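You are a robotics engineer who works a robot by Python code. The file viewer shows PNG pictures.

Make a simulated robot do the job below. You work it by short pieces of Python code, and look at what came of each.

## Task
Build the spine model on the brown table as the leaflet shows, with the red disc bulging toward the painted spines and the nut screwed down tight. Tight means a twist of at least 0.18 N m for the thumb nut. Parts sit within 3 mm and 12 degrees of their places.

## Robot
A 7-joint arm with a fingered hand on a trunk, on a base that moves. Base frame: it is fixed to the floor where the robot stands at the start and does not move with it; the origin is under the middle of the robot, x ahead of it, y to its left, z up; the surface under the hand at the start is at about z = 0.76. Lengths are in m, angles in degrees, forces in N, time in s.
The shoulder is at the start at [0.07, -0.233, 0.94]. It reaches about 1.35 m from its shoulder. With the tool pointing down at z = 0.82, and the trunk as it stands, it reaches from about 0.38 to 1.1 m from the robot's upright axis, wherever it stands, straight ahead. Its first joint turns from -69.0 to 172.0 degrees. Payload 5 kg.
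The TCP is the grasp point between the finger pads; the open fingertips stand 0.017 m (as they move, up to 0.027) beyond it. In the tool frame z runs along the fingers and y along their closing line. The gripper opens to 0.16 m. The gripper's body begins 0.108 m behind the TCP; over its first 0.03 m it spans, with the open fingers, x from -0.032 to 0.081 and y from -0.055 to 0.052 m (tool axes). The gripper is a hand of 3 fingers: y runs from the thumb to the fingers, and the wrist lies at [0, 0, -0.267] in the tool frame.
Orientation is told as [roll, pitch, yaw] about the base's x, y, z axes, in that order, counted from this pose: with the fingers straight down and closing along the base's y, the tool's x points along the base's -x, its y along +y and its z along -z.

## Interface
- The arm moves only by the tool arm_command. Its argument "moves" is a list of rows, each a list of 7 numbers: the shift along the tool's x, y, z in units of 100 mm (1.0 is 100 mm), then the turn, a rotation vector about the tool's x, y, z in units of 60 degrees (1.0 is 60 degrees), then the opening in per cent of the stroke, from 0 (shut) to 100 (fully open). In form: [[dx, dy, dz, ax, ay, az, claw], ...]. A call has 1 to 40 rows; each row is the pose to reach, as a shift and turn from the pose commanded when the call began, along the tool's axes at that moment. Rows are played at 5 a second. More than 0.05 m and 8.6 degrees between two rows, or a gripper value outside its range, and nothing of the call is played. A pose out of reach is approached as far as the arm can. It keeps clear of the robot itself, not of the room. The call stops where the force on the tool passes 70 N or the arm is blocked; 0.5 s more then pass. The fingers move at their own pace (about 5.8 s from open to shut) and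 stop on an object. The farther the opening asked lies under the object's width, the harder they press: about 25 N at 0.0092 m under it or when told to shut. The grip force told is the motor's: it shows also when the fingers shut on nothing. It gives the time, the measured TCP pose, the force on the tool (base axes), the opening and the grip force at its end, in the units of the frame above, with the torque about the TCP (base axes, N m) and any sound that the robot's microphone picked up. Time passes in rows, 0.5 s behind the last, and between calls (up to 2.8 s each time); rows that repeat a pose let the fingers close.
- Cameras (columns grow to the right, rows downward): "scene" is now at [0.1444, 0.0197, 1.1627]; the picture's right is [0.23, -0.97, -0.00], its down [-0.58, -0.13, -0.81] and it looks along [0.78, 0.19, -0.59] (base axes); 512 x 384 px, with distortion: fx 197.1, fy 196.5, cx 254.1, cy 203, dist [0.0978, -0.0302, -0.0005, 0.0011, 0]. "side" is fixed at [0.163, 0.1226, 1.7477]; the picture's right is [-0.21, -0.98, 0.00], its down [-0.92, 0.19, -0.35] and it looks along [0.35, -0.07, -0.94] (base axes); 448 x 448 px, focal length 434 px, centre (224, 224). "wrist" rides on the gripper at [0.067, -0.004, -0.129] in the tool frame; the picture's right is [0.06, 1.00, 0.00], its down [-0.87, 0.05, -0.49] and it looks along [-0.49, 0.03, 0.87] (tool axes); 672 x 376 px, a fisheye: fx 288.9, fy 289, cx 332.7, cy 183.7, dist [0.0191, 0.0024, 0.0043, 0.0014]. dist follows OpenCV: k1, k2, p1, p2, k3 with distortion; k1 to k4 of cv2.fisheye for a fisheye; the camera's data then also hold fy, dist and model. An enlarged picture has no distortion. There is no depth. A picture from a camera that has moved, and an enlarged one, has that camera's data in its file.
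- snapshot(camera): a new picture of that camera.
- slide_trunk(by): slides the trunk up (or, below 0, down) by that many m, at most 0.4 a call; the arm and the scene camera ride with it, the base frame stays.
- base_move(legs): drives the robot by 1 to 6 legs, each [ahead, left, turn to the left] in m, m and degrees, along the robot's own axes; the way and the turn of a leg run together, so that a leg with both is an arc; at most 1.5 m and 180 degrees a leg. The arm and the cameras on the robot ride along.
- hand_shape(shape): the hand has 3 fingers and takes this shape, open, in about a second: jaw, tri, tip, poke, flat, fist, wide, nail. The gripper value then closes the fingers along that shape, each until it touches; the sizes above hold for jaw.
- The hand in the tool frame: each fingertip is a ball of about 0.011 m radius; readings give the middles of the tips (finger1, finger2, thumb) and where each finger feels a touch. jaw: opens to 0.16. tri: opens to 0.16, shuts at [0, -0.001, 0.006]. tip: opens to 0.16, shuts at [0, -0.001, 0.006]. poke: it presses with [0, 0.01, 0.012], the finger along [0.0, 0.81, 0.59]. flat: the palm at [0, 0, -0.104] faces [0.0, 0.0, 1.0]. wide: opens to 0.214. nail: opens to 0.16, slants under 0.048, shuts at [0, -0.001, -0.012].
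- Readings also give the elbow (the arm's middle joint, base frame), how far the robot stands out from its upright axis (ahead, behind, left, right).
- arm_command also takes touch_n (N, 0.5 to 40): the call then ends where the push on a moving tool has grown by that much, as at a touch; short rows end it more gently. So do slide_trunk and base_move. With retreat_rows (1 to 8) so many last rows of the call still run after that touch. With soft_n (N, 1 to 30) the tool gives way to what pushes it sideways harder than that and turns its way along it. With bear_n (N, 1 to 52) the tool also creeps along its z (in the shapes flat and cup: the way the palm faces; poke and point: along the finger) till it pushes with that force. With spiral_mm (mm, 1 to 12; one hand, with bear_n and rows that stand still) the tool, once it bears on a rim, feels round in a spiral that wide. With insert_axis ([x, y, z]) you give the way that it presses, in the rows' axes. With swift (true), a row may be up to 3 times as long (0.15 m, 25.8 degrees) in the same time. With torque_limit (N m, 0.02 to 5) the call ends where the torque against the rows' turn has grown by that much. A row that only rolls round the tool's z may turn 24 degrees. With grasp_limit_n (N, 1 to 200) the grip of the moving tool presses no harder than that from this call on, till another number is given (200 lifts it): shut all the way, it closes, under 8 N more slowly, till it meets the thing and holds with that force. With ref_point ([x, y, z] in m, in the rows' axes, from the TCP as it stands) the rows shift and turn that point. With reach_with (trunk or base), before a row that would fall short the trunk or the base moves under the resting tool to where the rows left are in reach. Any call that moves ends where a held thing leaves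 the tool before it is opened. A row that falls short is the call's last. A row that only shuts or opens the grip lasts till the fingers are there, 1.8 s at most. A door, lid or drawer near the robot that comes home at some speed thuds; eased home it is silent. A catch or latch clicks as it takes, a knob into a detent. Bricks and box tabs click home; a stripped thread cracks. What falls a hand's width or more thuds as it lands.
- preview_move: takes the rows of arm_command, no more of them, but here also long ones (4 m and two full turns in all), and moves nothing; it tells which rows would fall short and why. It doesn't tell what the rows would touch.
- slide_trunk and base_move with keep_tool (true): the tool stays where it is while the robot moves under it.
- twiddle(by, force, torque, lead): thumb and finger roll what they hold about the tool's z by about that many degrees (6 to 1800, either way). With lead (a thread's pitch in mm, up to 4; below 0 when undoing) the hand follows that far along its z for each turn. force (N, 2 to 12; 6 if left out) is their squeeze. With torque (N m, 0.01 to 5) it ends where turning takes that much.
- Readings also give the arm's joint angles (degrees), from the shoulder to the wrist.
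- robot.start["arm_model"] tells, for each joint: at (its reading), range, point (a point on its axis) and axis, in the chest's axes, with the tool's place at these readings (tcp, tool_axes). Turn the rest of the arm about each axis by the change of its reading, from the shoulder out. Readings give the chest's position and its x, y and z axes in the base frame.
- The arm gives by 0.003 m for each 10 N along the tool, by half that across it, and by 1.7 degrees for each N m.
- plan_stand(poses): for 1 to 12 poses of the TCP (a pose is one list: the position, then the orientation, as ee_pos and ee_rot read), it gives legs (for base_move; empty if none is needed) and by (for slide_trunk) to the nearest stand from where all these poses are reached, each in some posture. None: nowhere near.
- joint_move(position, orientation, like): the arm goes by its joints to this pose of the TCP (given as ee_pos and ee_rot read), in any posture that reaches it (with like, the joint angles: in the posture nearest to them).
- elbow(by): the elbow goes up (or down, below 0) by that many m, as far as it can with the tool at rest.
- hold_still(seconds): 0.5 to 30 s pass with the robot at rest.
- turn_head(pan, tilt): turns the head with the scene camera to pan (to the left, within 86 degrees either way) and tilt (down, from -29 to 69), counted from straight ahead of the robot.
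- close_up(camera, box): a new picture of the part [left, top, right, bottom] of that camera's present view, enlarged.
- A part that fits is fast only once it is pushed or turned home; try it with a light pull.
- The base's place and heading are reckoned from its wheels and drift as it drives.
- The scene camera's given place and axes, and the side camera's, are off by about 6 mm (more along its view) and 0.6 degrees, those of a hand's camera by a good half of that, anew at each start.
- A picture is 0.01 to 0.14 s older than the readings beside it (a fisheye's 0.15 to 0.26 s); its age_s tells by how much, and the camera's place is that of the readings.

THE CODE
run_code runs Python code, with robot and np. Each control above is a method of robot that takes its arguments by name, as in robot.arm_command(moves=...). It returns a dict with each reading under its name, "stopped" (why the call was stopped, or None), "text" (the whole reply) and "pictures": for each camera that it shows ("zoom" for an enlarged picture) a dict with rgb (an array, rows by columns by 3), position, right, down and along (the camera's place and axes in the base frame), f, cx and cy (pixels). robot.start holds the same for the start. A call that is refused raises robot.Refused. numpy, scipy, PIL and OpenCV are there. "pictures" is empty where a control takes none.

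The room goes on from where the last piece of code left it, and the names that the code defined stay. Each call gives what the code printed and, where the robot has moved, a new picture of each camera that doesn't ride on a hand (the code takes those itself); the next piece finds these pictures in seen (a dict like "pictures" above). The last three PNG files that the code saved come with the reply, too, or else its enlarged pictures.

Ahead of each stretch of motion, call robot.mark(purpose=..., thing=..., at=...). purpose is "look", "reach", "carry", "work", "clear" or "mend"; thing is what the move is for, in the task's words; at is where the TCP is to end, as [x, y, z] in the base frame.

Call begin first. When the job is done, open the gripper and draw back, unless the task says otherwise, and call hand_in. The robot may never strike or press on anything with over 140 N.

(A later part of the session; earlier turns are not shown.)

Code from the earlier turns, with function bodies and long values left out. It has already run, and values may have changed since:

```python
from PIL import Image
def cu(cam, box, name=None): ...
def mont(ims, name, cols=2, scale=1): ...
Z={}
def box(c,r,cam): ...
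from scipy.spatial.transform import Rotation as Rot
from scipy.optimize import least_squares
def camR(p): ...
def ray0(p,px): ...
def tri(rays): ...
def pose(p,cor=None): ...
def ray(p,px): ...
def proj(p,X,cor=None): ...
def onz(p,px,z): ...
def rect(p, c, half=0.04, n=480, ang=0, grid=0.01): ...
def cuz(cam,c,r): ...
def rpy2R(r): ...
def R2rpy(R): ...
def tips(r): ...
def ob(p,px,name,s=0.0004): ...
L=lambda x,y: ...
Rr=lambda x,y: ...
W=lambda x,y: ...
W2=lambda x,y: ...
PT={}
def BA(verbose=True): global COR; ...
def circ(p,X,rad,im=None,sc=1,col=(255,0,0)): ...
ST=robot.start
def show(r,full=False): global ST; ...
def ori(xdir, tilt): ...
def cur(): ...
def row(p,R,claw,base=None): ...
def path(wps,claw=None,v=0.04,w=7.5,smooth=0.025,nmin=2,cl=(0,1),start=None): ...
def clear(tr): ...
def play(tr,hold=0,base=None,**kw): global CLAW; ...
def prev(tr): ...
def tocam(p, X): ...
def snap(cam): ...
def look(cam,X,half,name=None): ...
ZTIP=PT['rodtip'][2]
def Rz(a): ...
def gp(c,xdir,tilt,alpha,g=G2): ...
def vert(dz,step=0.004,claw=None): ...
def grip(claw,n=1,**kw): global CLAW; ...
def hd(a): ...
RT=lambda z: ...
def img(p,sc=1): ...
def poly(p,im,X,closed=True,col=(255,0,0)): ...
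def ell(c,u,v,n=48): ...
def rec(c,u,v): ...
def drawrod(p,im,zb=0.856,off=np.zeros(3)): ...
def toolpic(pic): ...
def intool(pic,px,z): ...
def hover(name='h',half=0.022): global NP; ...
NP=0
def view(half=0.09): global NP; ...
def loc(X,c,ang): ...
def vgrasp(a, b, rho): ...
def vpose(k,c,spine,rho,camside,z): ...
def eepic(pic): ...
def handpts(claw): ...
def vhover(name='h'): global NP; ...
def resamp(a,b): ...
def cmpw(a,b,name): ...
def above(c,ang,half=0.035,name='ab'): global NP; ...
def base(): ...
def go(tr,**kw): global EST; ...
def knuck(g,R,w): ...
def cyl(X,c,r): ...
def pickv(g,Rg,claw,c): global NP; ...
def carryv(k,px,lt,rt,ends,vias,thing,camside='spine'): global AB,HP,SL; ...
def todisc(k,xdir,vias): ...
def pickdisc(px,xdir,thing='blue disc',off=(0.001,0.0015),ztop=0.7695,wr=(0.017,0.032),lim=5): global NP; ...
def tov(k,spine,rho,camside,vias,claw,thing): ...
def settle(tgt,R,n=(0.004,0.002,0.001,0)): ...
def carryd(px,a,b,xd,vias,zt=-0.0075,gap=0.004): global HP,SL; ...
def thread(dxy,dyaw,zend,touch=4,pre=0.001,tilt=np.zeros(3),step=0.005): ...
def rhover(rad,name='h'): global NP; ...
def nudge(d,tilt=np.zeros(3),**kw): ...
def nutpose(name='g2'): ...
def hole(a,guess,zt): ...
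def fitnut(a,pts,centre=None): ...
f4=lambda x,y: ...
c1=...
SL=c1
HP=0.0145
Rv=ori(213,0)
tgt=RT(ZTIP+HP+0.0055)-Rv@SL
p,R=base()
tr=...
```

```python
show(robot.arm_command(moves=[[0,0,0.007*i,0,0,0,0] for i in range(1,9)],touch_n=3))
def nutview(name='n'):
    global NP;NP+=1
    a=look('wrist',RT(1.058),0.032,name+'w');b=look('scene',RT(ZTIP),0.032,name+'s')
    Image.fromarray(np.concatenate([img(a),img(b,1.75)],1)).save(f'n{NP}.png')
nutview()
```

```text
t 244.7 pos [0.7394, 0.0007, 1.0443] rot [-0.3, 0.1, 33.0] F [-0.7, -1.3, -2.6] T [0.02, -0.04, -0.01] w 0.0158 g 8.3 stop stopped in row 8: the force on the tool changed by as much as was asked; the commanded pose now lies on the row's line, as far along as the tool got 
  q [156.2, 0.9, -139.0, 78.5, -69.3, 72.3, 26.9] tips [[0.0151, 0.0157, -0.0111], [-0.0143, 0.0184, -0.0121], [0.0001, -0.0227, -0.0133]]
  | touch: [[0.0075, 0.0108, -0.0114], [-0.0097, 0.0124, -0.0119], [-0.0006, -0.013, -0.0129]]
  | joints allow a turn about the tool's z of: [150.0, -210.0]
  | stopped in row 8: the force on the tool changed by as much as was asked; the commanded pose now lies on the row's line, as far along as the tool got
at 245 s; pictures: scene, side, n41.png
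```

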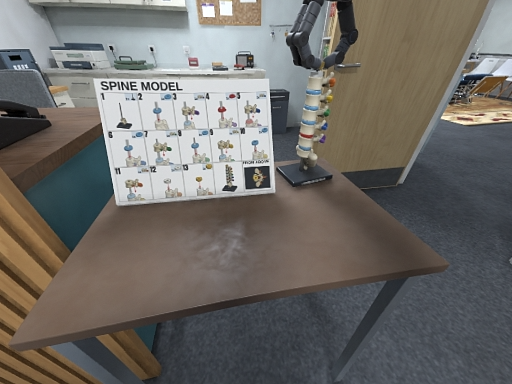

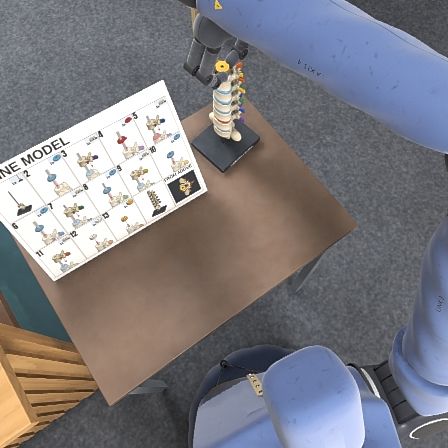

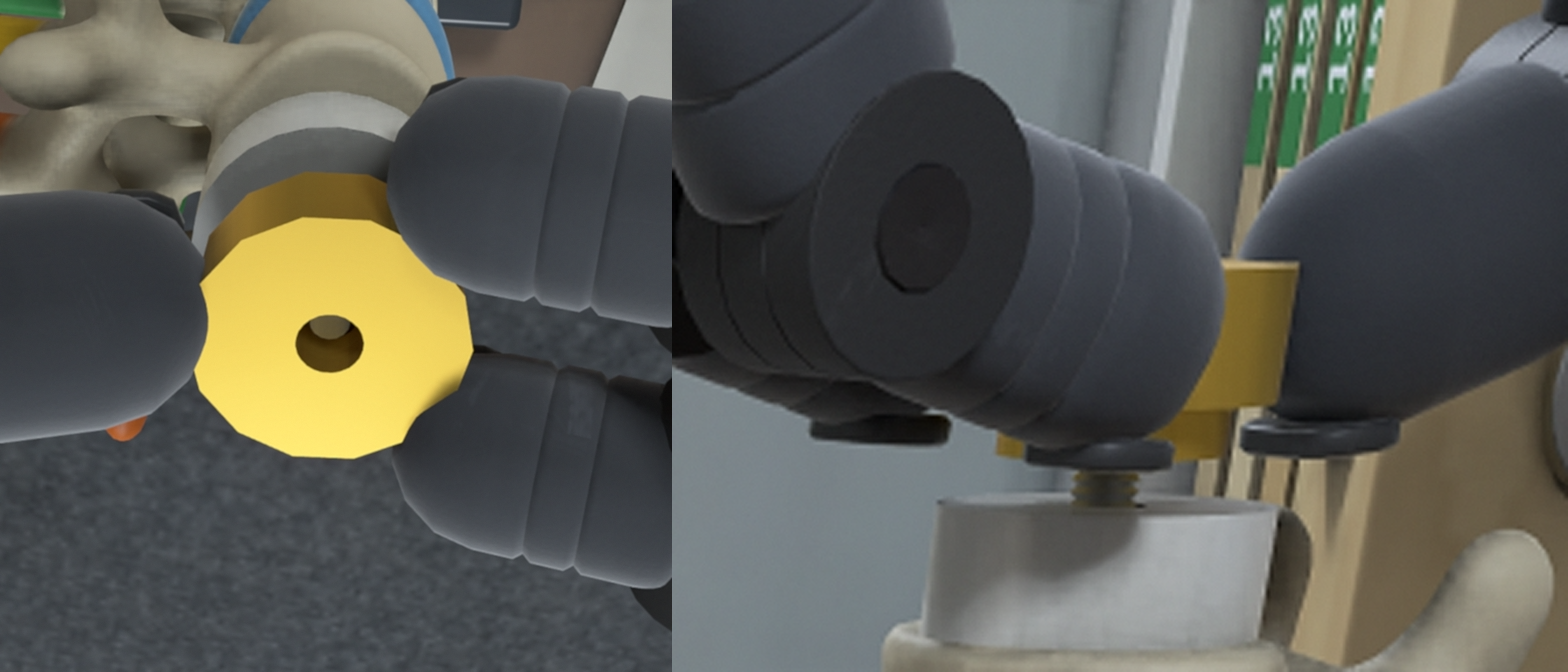

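```python
robot.mark(purpose='work',thing='thumb nut',at=[0.7394,0.0007,1.042])
show(robot.twiddle(by=360,lead=1.0,torque=0.2),True)
nutview()
```

```text
time: 281.2
ee_pos: [0.7394, -0.0001, 1.0415]
ee_rot: [0.3, -0.2, 32.1]
wrist_force: [-0.3, 0.2, -0.2]
mean force: [-0.08, 0.22, 0.34]
ft_torque: [0.04, -0.02, 0.01]
width: 0.0239
grip_force: 0.0
shape: nail
fingertips: [[0.0152, 0.0214, -0.0127], [-0.0152, 0.022, -0.0108], [-0.0002, -0.0245, -0.0136]]
touch: [-, -, [0.0, -0.0127, -0.0139]]
joint angles: [155.7, 1.7, -138.0, 78.8, -69.2, 71.6, 28.5]
elbow: [0.3271, -0.2255, 1.3482]
trunk travel left (down, up): [-0.239, 0.701]
robot x, y, heading: [-0.001, -0.0005, -0.0]
stands out: [0.799, 0.28, 0.28, 0.322]
chest position: [0.0027, -0.002, 0.8484]
chest axes: [[1.0, 0.0, -0.0037], [0.0, 1.0, 0.0017], [0.0037, -0.0017, 1.0]]
head pan, tilt: [13.4, 36.0]
fingers rolled: 360.0
strokes: 7
at 281 s; pictures: scene, side, n42.png
```

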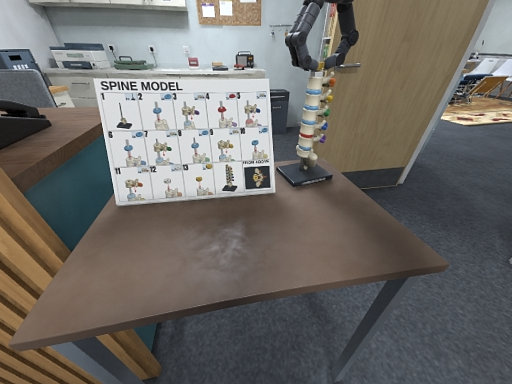

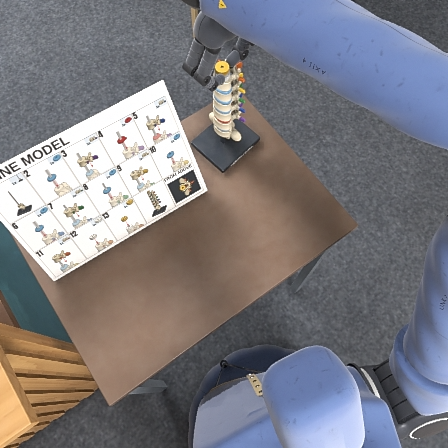

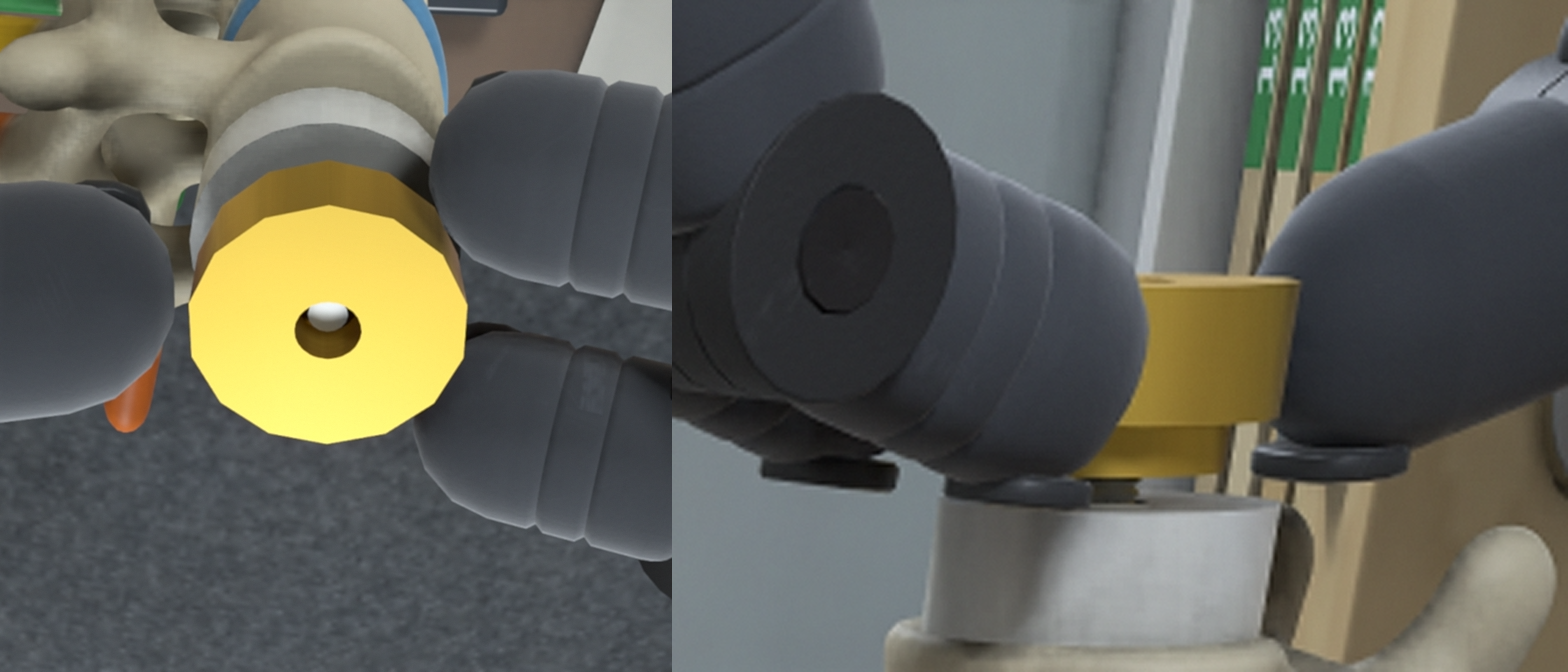

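```python
show(robot.twiddle(by=900,lead=0.2,torque=0.23),True)
nutview()
```

```text
time: 346.1
ee_pos: [0.7404, 0.001, 1.0398]
ee_rot: [0.6, -0.7, 30.3]
wrist_force: [0.6, 0.5, 0.2]
mean force: [-0.17, -0.71, 0.27]
ft_torque: [0.03, -0.01, 0.01]
width: 0.0249
grip_force: 0.1
shape: nail
fingertips: [[0.0145, 0.0228, -0.0119], [-0.0148, 0.0231, -0.0112], [-0.0002, -0.0245, -0.0136]]
joint angles: [155.5, 2.5, -137.3, 79.4, -68.5, 70.8, 31.5]
elbow: [0.3278, -0.2318, 1.3494]
trunk travel left (down, up): [-0.239, 0.701]
robot x, y, heading: [-0.001, -0.0005, -0.0]
stands out: [0.798, 0.28, 0.28, 0.326]
chest position: [0.0028, -0.0021, 0.8482]
chest axes: [[1.0, 0.0001, -0.0037], [0.0, 1.0, 0.0017], [0.0037, -0.0017, 1.0]]
head pan, tilt: [13.4, 36.0]
fingers rolled: 900.0
strokes: 10
at 346 s; pictures: scene, side, n43.png
```

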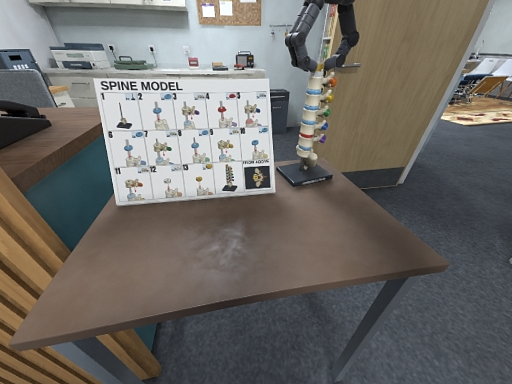

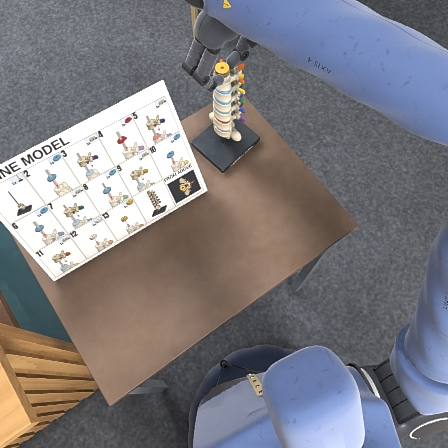

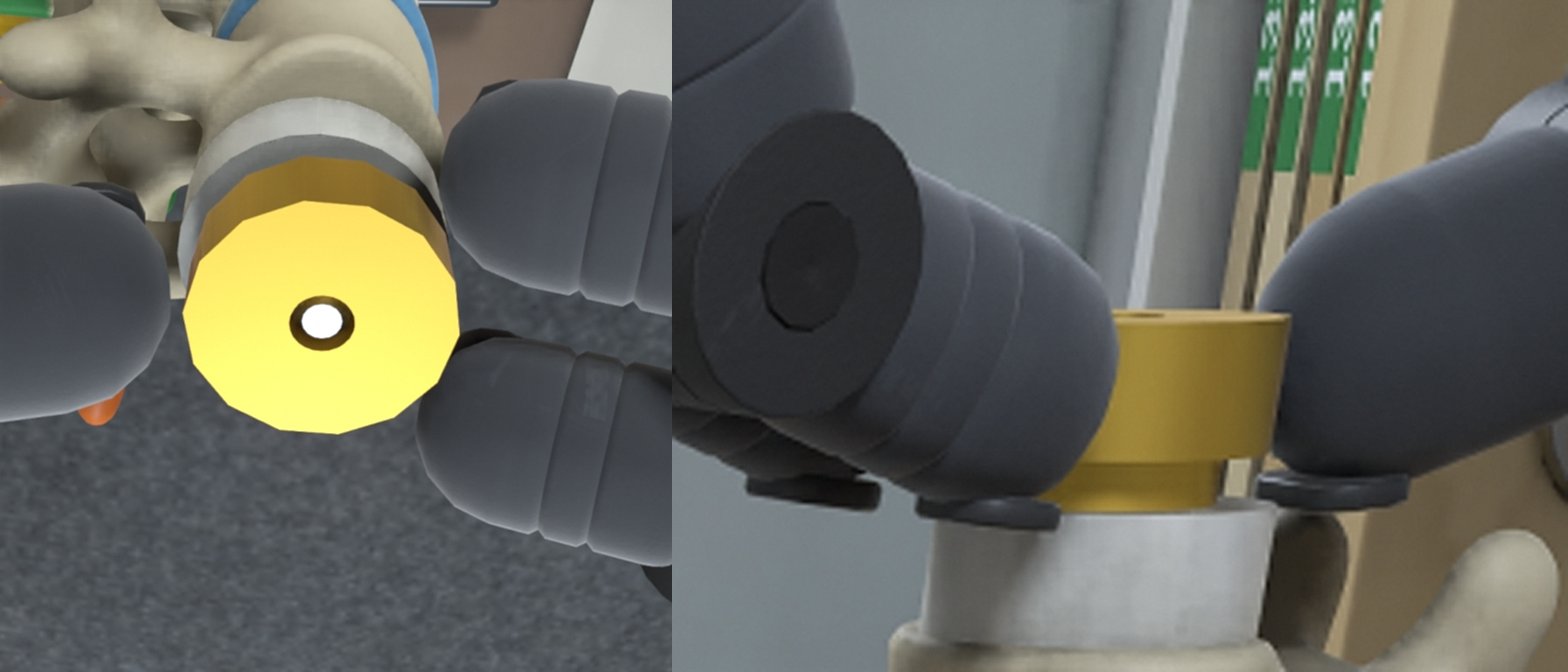

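```python
a=Z['nw']
print(intool(a,(322,323),-0.0165))
c2,n2=fitnut(a,[(-1,(302,201)),(0,(367,205)),(1,(423,236)),(2,(455,284)),(3,(459,338)),(4,(438,387)),(5,(396,421)),(6,(339,434)),(-7,(280,430)),(-6,(227,406)),(-5,(193,364)),(-4,(184,312)),(-3,(201,260)),(-2,(243,220))],(322,323))
b=look('scene',RT(0.93),0.17,'all1');s_=look('side',RT(0.93),0.15,'all1d')
im=img(s_,1.6);
for k in('pc1','pc2','pc3'): circ(s_,PT[k],0.002,im,1.6)
mont([img(b,1.9),im],'c22.png')
```

```text
[-0.0003  0.0007 -0.0165]
centre [-0.0001  0.0007 -0.0171] rotvec [-1.0903 -0.3976  1.9621] axis [-0.0073  0.0189  0.9998] rms 0.985114639870931
at 346 s; pictures: c22.png
```

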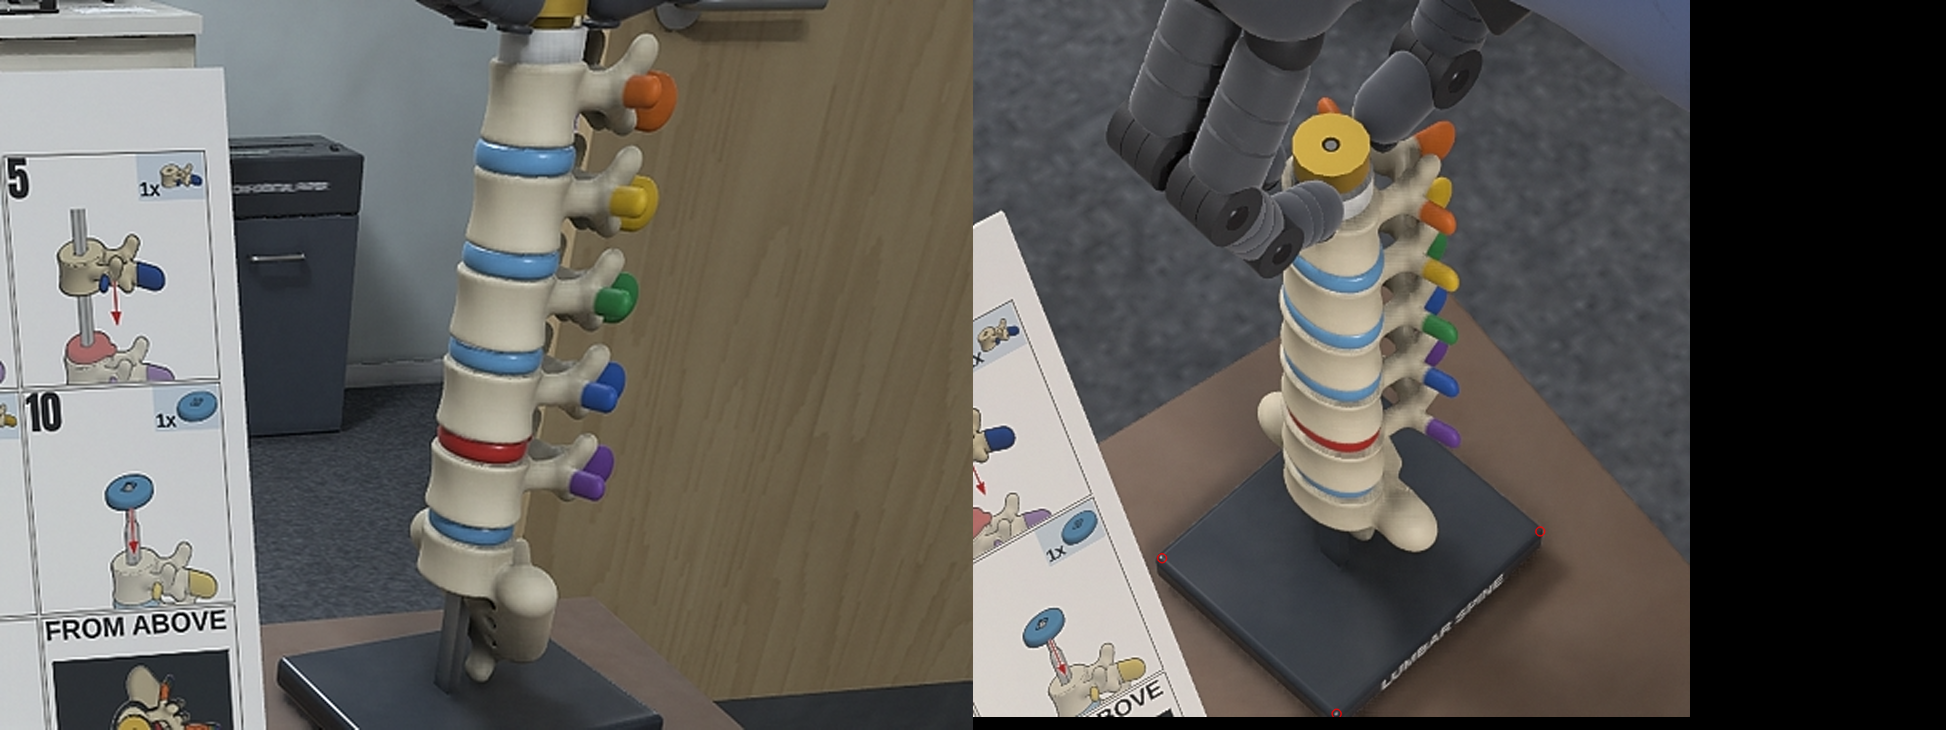

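```python
EST=None;CLAW=15.5
SL=np.array([0.0,0.0007,-0.013])
p,R=cur();R2=ori(210.3,0);c=p+R@SL+[0,0,0.0015];q=c-R2@SL
play([(q,R2,15.5),(q,R2,0),(q,R2,0)],grasp_limit_n=18)
nutview()
def twist(deg,step,lim):
    n=int(round(abs(deg)/step))
    return show(robot.arm_command(moves=[[0,0,0.01*deg*(i+1)/n/360,0,0,deg*(i+1)/n/60,0] for i in range(n)],torque_limit=lim,ref_point=[float(v) for v in SL]))
if all(isinstance(t,list) for t in ST.get('touch',[None])) : print('three contacts')
print(ST.get('touch'))
```

```text
t 347.8 pos [0.7397, -0.0003, 1.0405] rot [-0.1, 0.1, 29.9] F [1.3, -1.1, 0.4] T [0.03, 0.02, 0.05] w 0.0152 g 18.3 stop None 
  q [155.9, 1.2, -138.7, 78.7, -69.0, 72.0, 30.5] tips [[0.0152, 0.0159, -0.0116], [-0.0152, 0.017, -0.0123], [-0.0004, -0.0208, -0.0139]]
  | mean force: [1.86, -1.01, -0.2]
  | touch: [[0.0099, 0.0103, -0.0117], [-0.0104, 0.0109, -0.0117], [0.0019, -0.0138, -0.0124]]
  | joints allow a turn about the tool's z of: [150.0, -210.0]
three contacts
[[0.0099, 0.0103, -0.0117], [-0.0104, 0.0109, -0.0117], [0.0019, -0.0138, -0.0124]]
at 348 s; pictures: scene, side, n44.png
```

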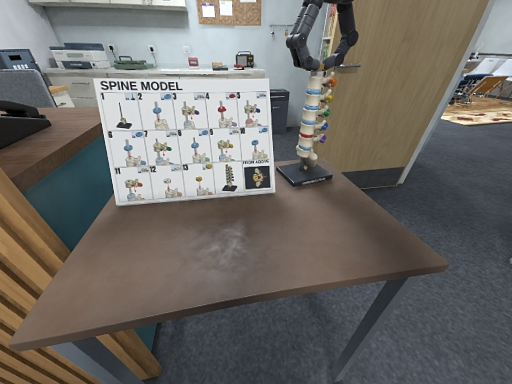

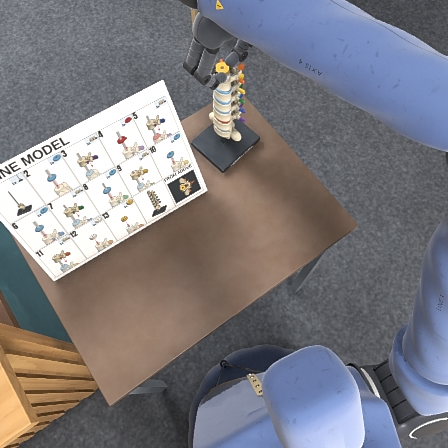

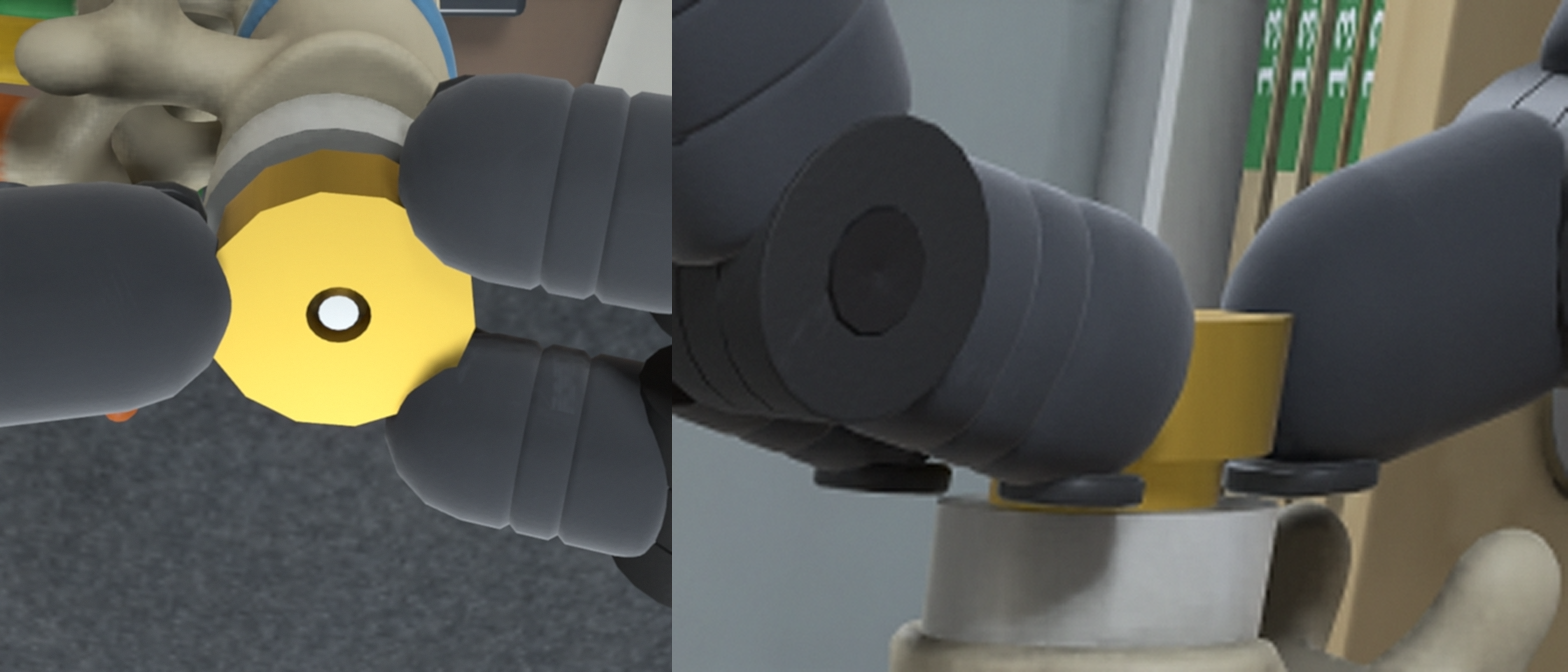

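```python
SL=intool(Z['nw'],(338.5,314.5),-0.0157);print(SL)
def twist(deg,step,lim):
    n=int(round(abs(deg)/step))
    return show(robot.arm_command(moves=[[0,0,0,0,0,deg*(i+1)/n/60,0] for i in range(n)],torque_limit=lim,ref_point=[float(v) for v in SL]))
twist(120,4,0.23)
nutview()
```

```text
[-0.0003  0.0008 -0.0157]
t 354.2 pos [0.7375, 0.0031, 1.0406] rot [-0.2, 0.0, -89.7] F [-4.9, -1.1, 0.5] T [0.02, -0.04, 0.17] w 0.0143 g 17.4 stop None 
  q [154.0, 2.1, -135.2, 77.2, -76.2, 69.9, 145.8] tips [[0.0152, 0.0159, -0.0116], [-0.0153, 0.0168, -0.0104], [-0.0004, -0.0208, -0.0139]]
  | touch: [[0.009, 0.011, -0.0121], [-0.0102, 0.012, -0.0109], [0.0021, -0.0115, -0.0126]]
  | joints allow a turn about the tool's z of: [30.0, -330.0]
at 354 s; pictures: scene, side, n45.png
```

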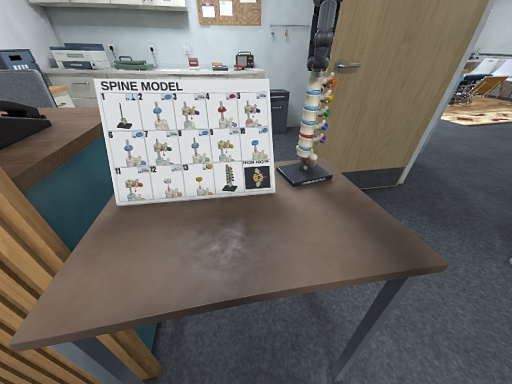

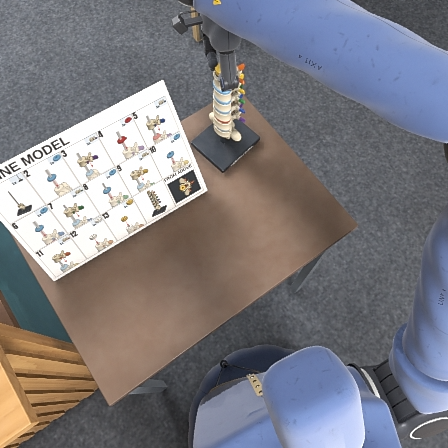

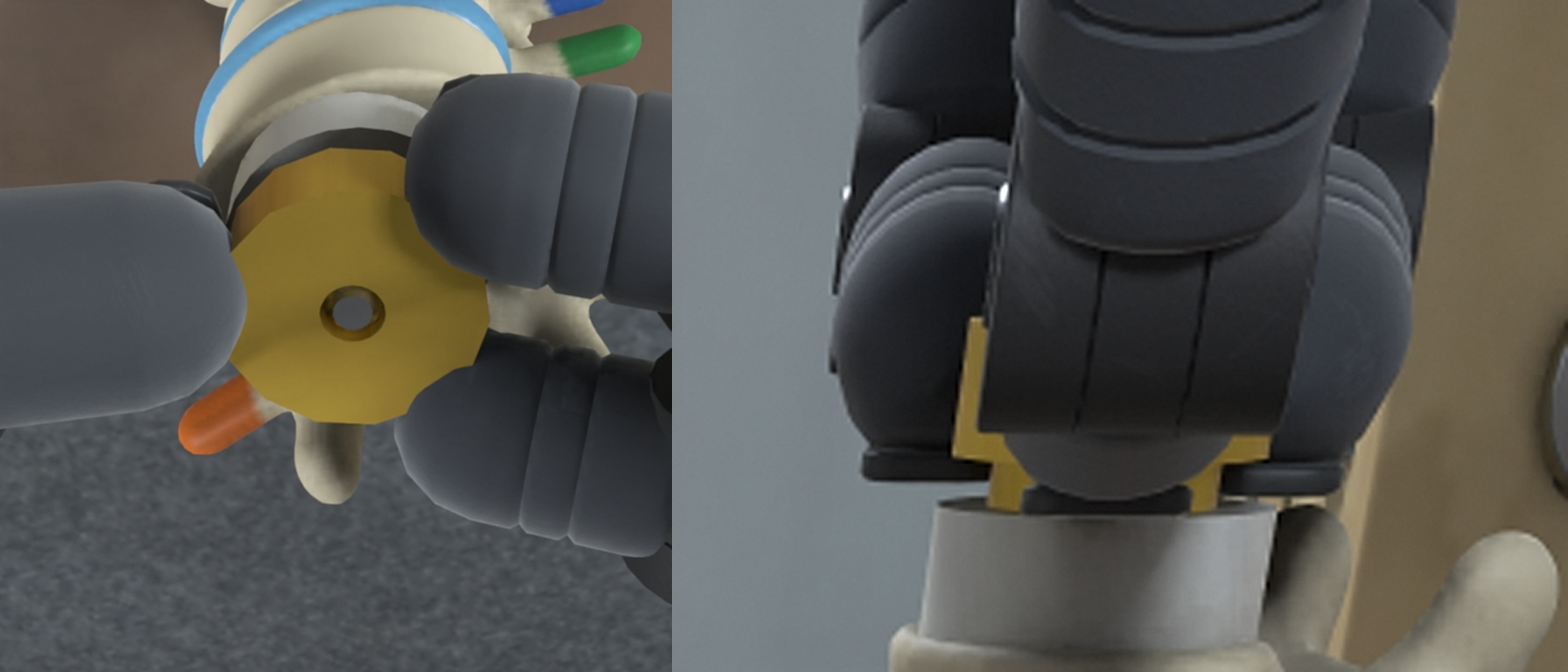

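```python
p,R=cur();d=R.T@np.array([-0.001,-0.0002,0.0002])
rows=[[d[0]*10,d[1]*10,d[2]*10,0,0,2*(i+1)/60,0] for i in range(10)]
show(robot.arm_command(moves=rows,torque_limit=0.1,ref_point=[float(v) for v in SL]))
nutview()
```

```text
t 356.5 pos [0.7377, 0.0032, 1.0403] rot [0.0, 0.0, -109.8] F [0.3, 0.7, 0.2] T [-0.05, -0.01, 0.15] w 0.0141 g 18.2 stop None 
  q [153.5, 2.5, -133.9, 77.0, -78.0, 68.9, 164.8] tips [[0.0152, 0.0159, -0.0116], [-0.015, 0.0186, -0.0113], [-0.0004, -0.0208, -0.0139]]
  | touch: [[0.0089, 0.0109, -0.0118], [-0.0093, 0.0119, -0.0111], [0.0008, -0.0119, -0.0126]]
  | joints allow a turn about the tool's z of: [10.0, -350.0]
at 356 s; pictures: scene, side, n46.png
```

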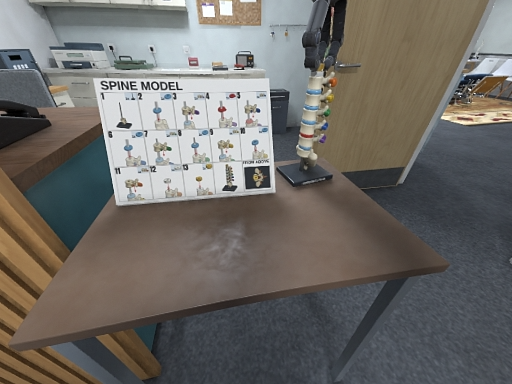

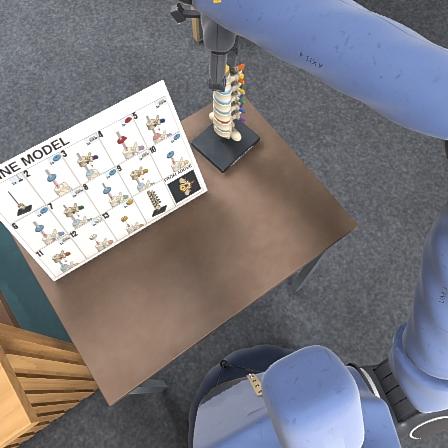

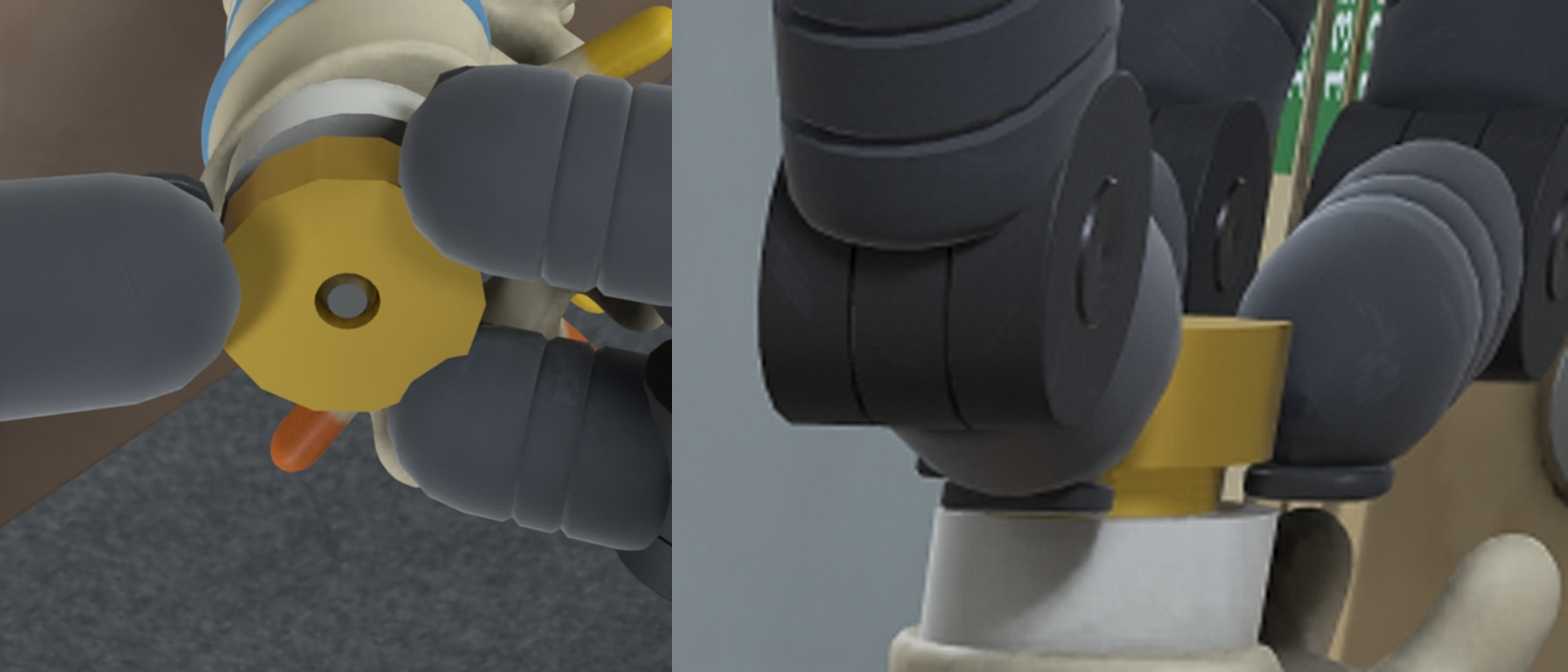

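```python
SL=intool(Z['nw'],(347.5,301),-0.0155);print(SL)
rows=[[0,0,0,0,0,0,17]]+[[0,0,-0.005,0,0,-8.2*(i+1)/60,17] for i in range(17)]
show(robot.arm_command(moves=rows,ref_point=[float(v) for v in SL]));CLAW=17
nutview()
```

```text
[ 0.0005  0.0014 -0.0155]
t 361.4 pos [0.7409, 0.0012, 1.0414] rot [0.2, 0.3, 29.4] F [0.4, -0.3, -1.1] T [0.01, -0.02, 0.0] w 0.0282 g 0.1 stop None 
  q [156.4, 0.7, -140.1, 78.9, -66.4, 73.2, 32.5] tips [[0.0154, 0.0236, -0.0125], [-0.0153, 0.0249, -0.0124], [0.0003, -0.026, -0.0126]]
  | joints allow a turn about the tool's z of: [150.0, -210.0]
at 361 s; pictures: scene, side, n47.png
```

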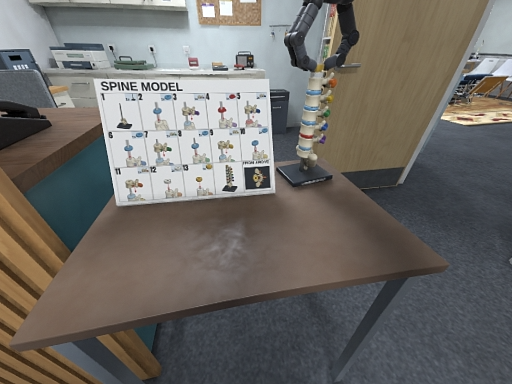

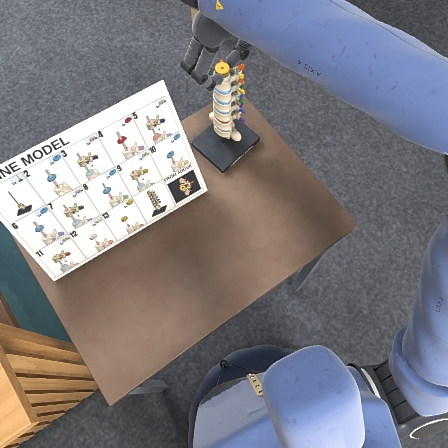

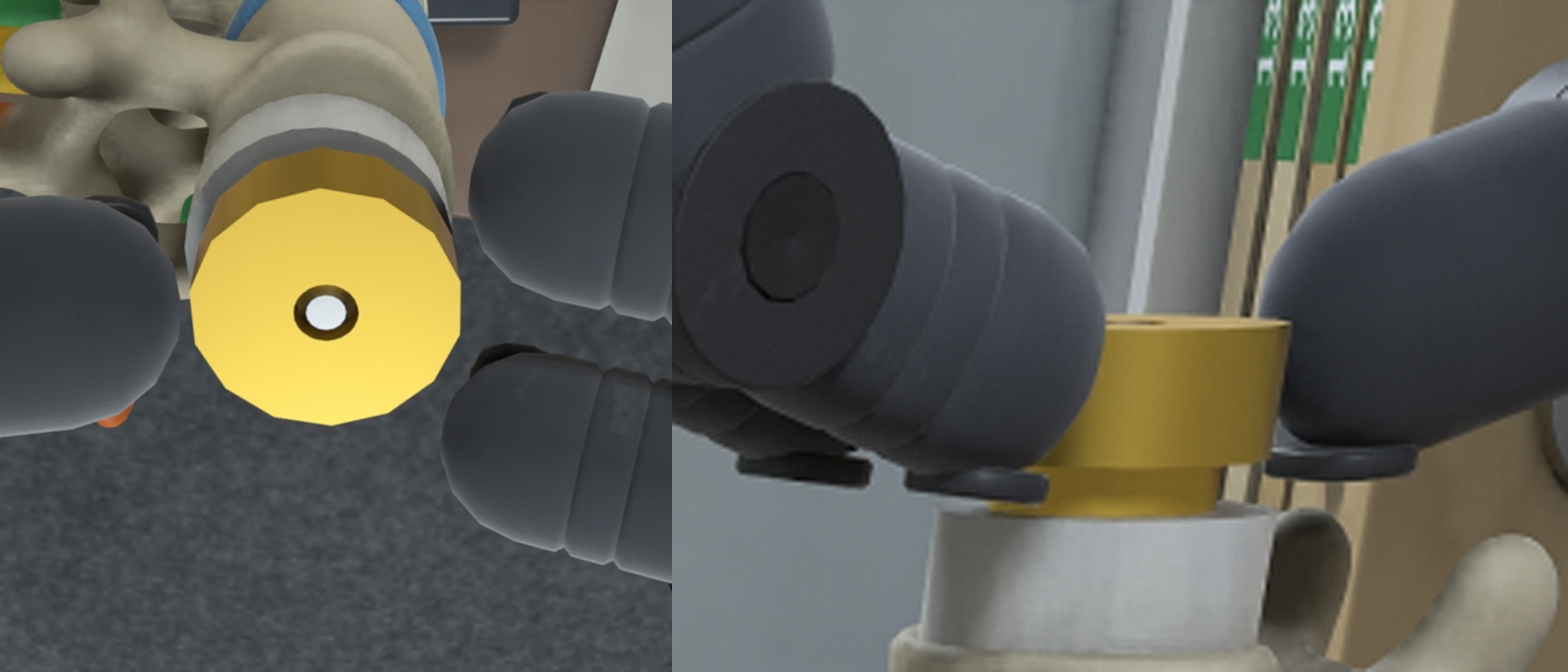

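```python
s=intool(Z['nw'],(326,313),-0.0145);SL=np.array([0.0,0.001,-0.0145]);d=s-SL;print(s,d)
show(robot.arm_command(moves=[[d[0]*10,d[1]*10,0.004,0,0,0,14],[d[0]*10,d[1]*10,0.004,0,0,0,0],[d[0]*10,d[1]*10,0.004,0,0,0,0]],grasp_limit_n=20));CLAW=0
a0=look('wrist',RT(1.058),0.032,'t0')
p,R=cur();e=R.T@np.array([-0.0008,-0.0002,0])
if np.linalg.norm(ST['mean force'])<5:
    rows=[[e[0]*10*(i+1)/40,e[1]*10*(i+1)/40,0,0,0,3*(i+1)/60,0] for i in range(40)]
    show(robot.arm_command(moves=rows,torque_limit=0.25,ref_point=[float(v) for v in SL]))
nutview();Image.fromarray(img(a0)).save('t0.png')
```

```text
[ 0.0012  0.0002 -0.0145] [ 0.0012 -0.0008  0.    ]
t 362.8 pos [0.7409, -0.0007, 1.0408] rot [0.2, 0.3, 29.2] F [-0.5, -0.3, 0.1] T [0.01, 0.0, -0.04] w 0.017 g 20.3 stop None 
  q [156.3, 0.9, -139.9, 79.1, -66.4, 72.9, 32.8] tips [[0.0146, 0.0183, -0.0128], [-0.0145, 0.0176, -0.0126], [-0.0002, -0.0202, -0.0144]]
  | mean force: [0.12, -0.51, 0.05]
  | touch: [[0.0092, 0.0132, -0.0126], [-0.0097, 0.0146, -0.0123], [0.0002, -0.0114, -0.0141]]
  | joints allow a turn about the tool's z of: [150.0, -210.0]
t 374.6 pos [0.7391, 0.001, 1.0404] rot [-0.3, 0.2, -71.9] F [3.7, 2.5, 1.0] T [-0.02, 0.05, 0.19] w 0.0161 g 20.2 stop stopped in row 36: the torque grew by the amount asked; the commanded pose is now the measured one 
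  q [154.4, 1.7, -136.3, 77.3, -74.8, 70.8, 128.3] tips [[0.0152, 0.0162, -0.012], [-0.0157, 0.0203, -0.0122], [-0.0008, -0.018, -0.014]]
  | touch: [[0.0098, 0.0102, -0.0114], [-0.0109, 0.0134, -0.0114], [0.0017, -0.0101, -0.0138]]
  | joints allow a turn about the tool's z of: [50.0, -320.0]
  | stopped in row 36: the torque grew by the amount asked; the commanded pose is now the measured one
at 375 s; pictures: scene, side, n48.png, t0.png
```

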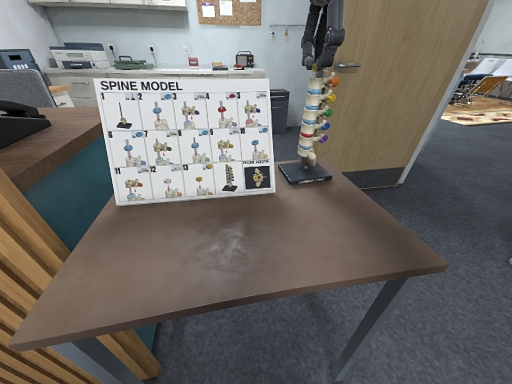

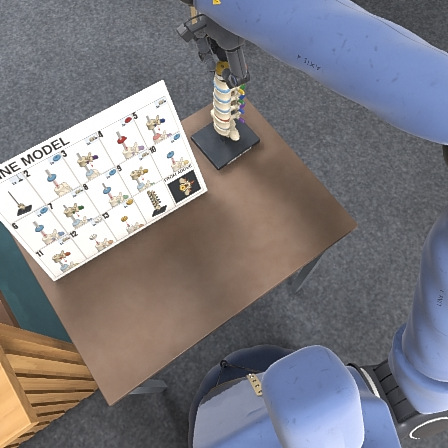

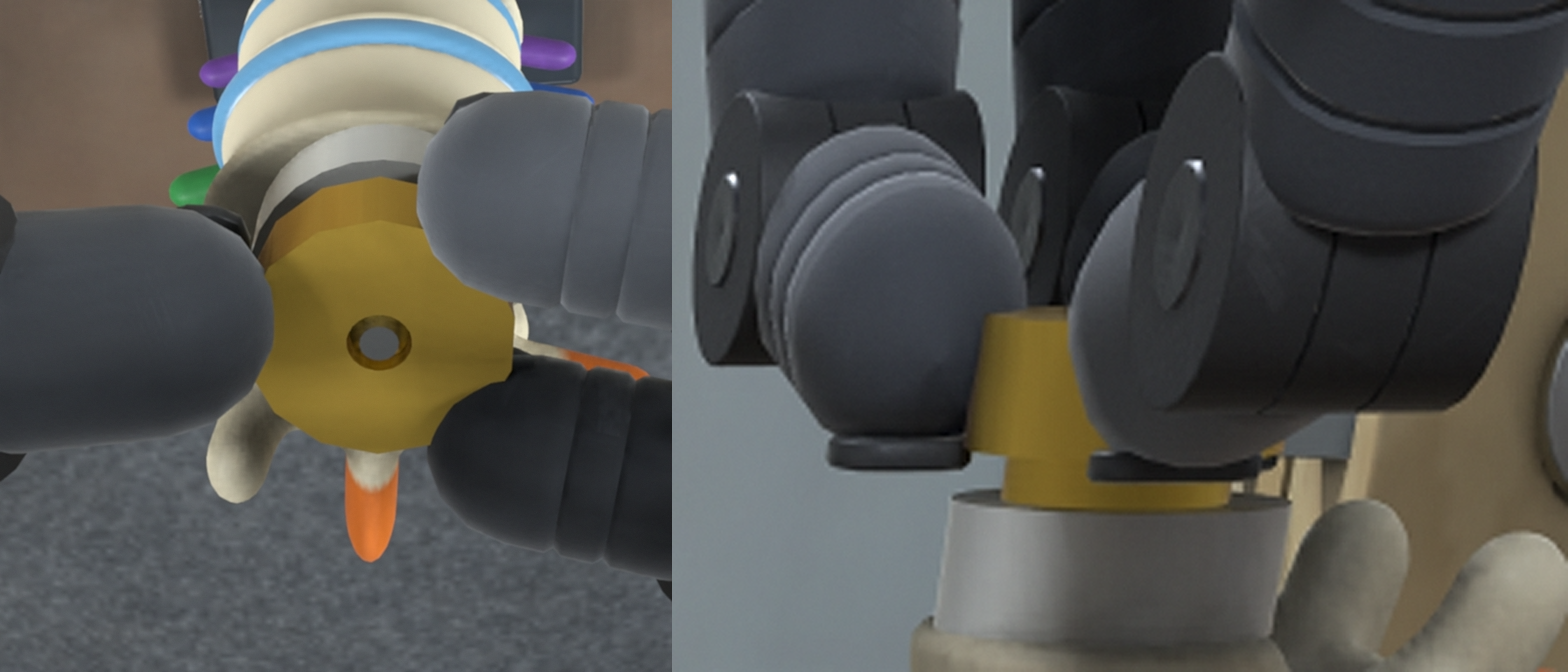

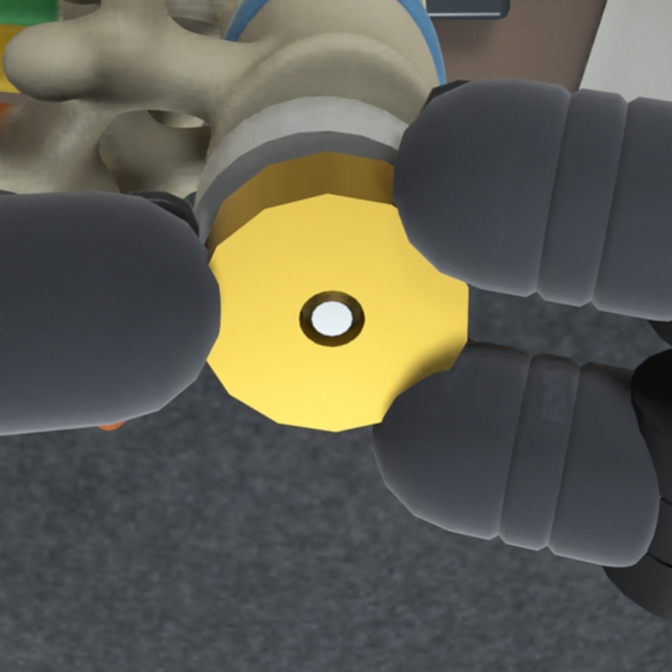

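```python
s_=look('side',RT(0.80),0.11,'st2');cc=(PT['pc1']+PT['pc3'])/2
b=look('scene',RT(0.78),0.08,'st2s')
mont([rect(s_,cc,0.1,720,-57),img(b,1.8)],'c23.png')
T=[]
for i in range(4):
    r=robot.hold_still(seconds=0.5);T.append(r['ft_torque'])
show(r);print(np.array(T),np.mean(T,0))
```

```text
t 376.7 pos [0.7391, 0.001, 1.0405] rot [-0.3, 0.3, -72.0] F [4.2, 2.6, 0.2] T [0.05, 0.11, 0.19] w 0.0161 g 19.8 stop None 
  q [154.4, 1.7, -136.3, 77.2, -74.9, 70.9, 128.3] tips [[0.0152, 0.0162, -0.012], [-0.0157, 0.0203, -0.0122], [-0.0004, -0.0206, -0.014]]
  | mean force: [3.75, 2.1, 0.36]
  | touch: [[0.0102, 0.01, -0.0112], [-0.0107, 0.0132, -0.0117], [0.0004, -0.0114, -0.0128]]
[[-0.05  0.06  0.17]
 [ 0.01  0.09  0.2 ]
 [-0.02  0.02  0.16]
 [ 0.05  0.11  0.19]] [-0.0025  0.07    0.18  ]
at 377 s; pictures: scene, side, c23.png
```

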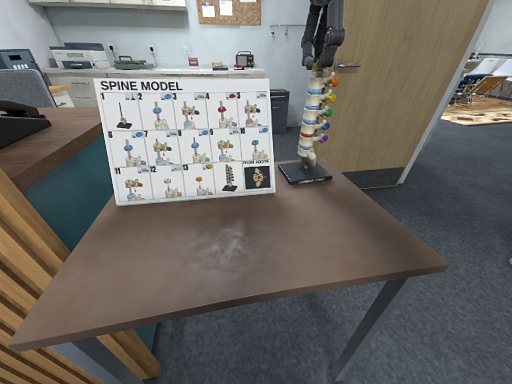

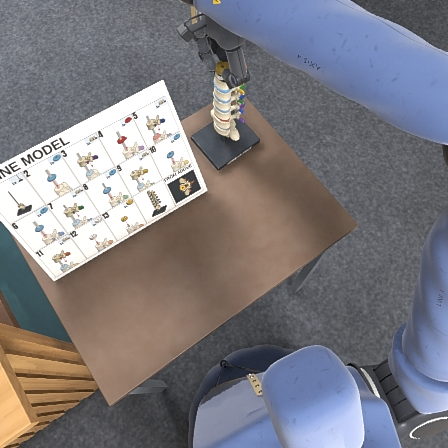

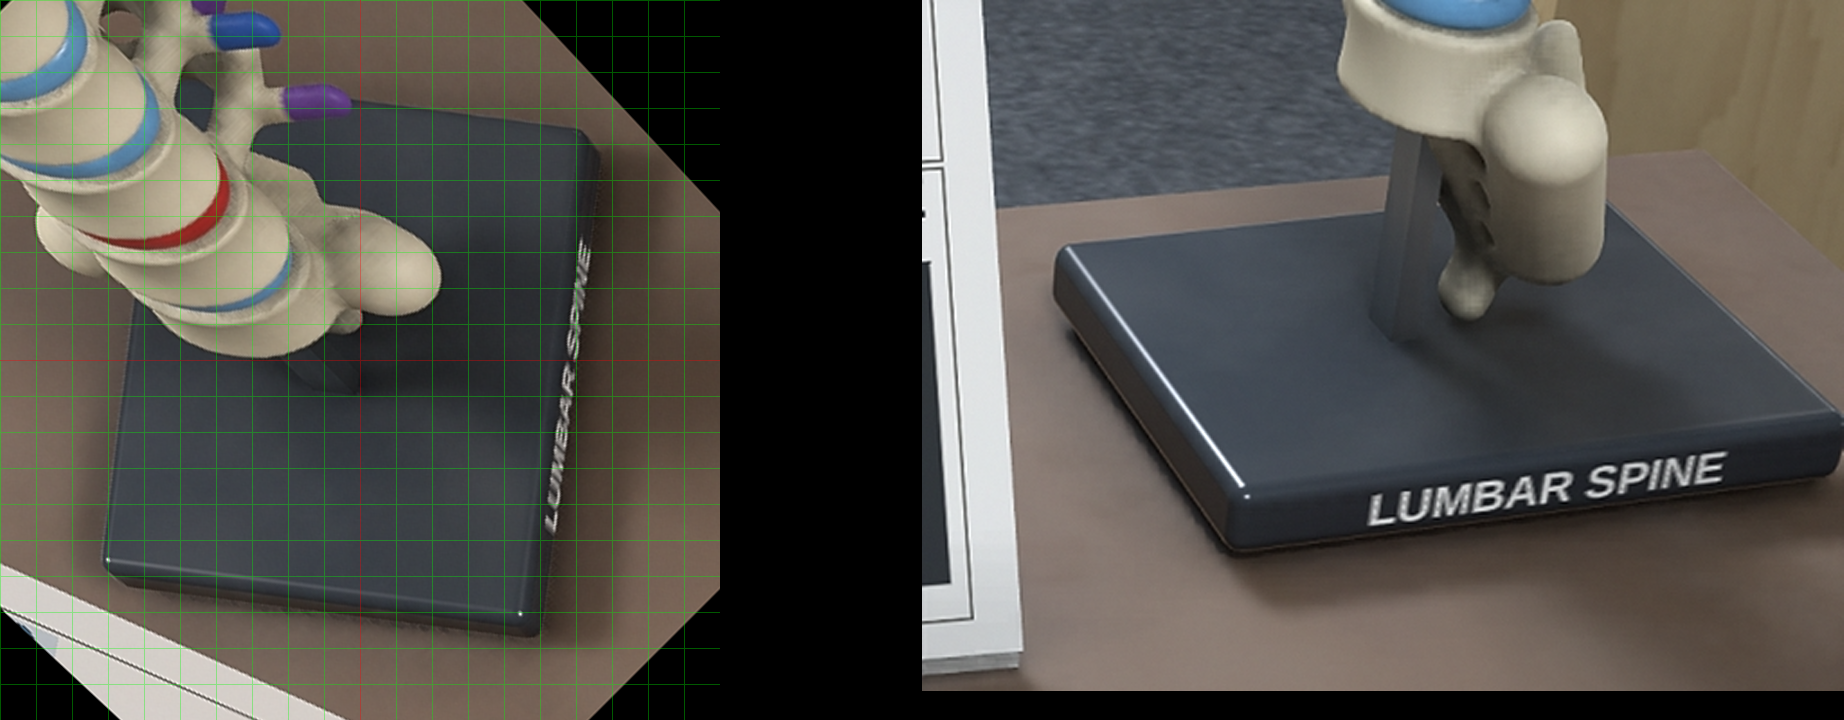

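```python
robot.mark(purpose='mend',thing='spine model stand',at=list(cur()[0]+0.003*hd(29)))
def ease(d,n=3):
    p,R=cur();e=R.T@np.array(d)*10
    return show(robot.arm_command(moves=[[*(e*min(1,(i+1)/n)),0,0,0,0] for i in range(n+2)]))
ease(0.003*hd(29)-[0,0,0.0004])
b=look('scene',RT(0.78),0.08,'st3s');Image.fromarray(img(b,1.8)).save('c24.png')
```

```text
t 377.7 pos [0.7418, 0.0024, 1.0415] rot [-0.4, 0.2, -72.0] F [4.8, 0.4, 0.6] T [0.06, 0.12, 0.16] w 0.016 g 20.6 stop None 
  q [154.2, 1.3, -136.7, 76.7, -74.9, 71.2, 128.0] tips [[0.0152, 0.0162, -0.012], [-0.0157, 0.0203, -0.0122], [-0.0004, -0.0206, -0.014]]
  | mean force: [4.08, 1.09, 0.1]
  | touch: [[0.0106, 0.01, -0.0112], [-0.0101, 0.0135, -0.0125], [0.0019, -0.0108, -0.0129]]
  | joints allow a turn about the tool's z of: [50.0, -320.0]
at 378 s; pictures: scene, side, c24.png
```

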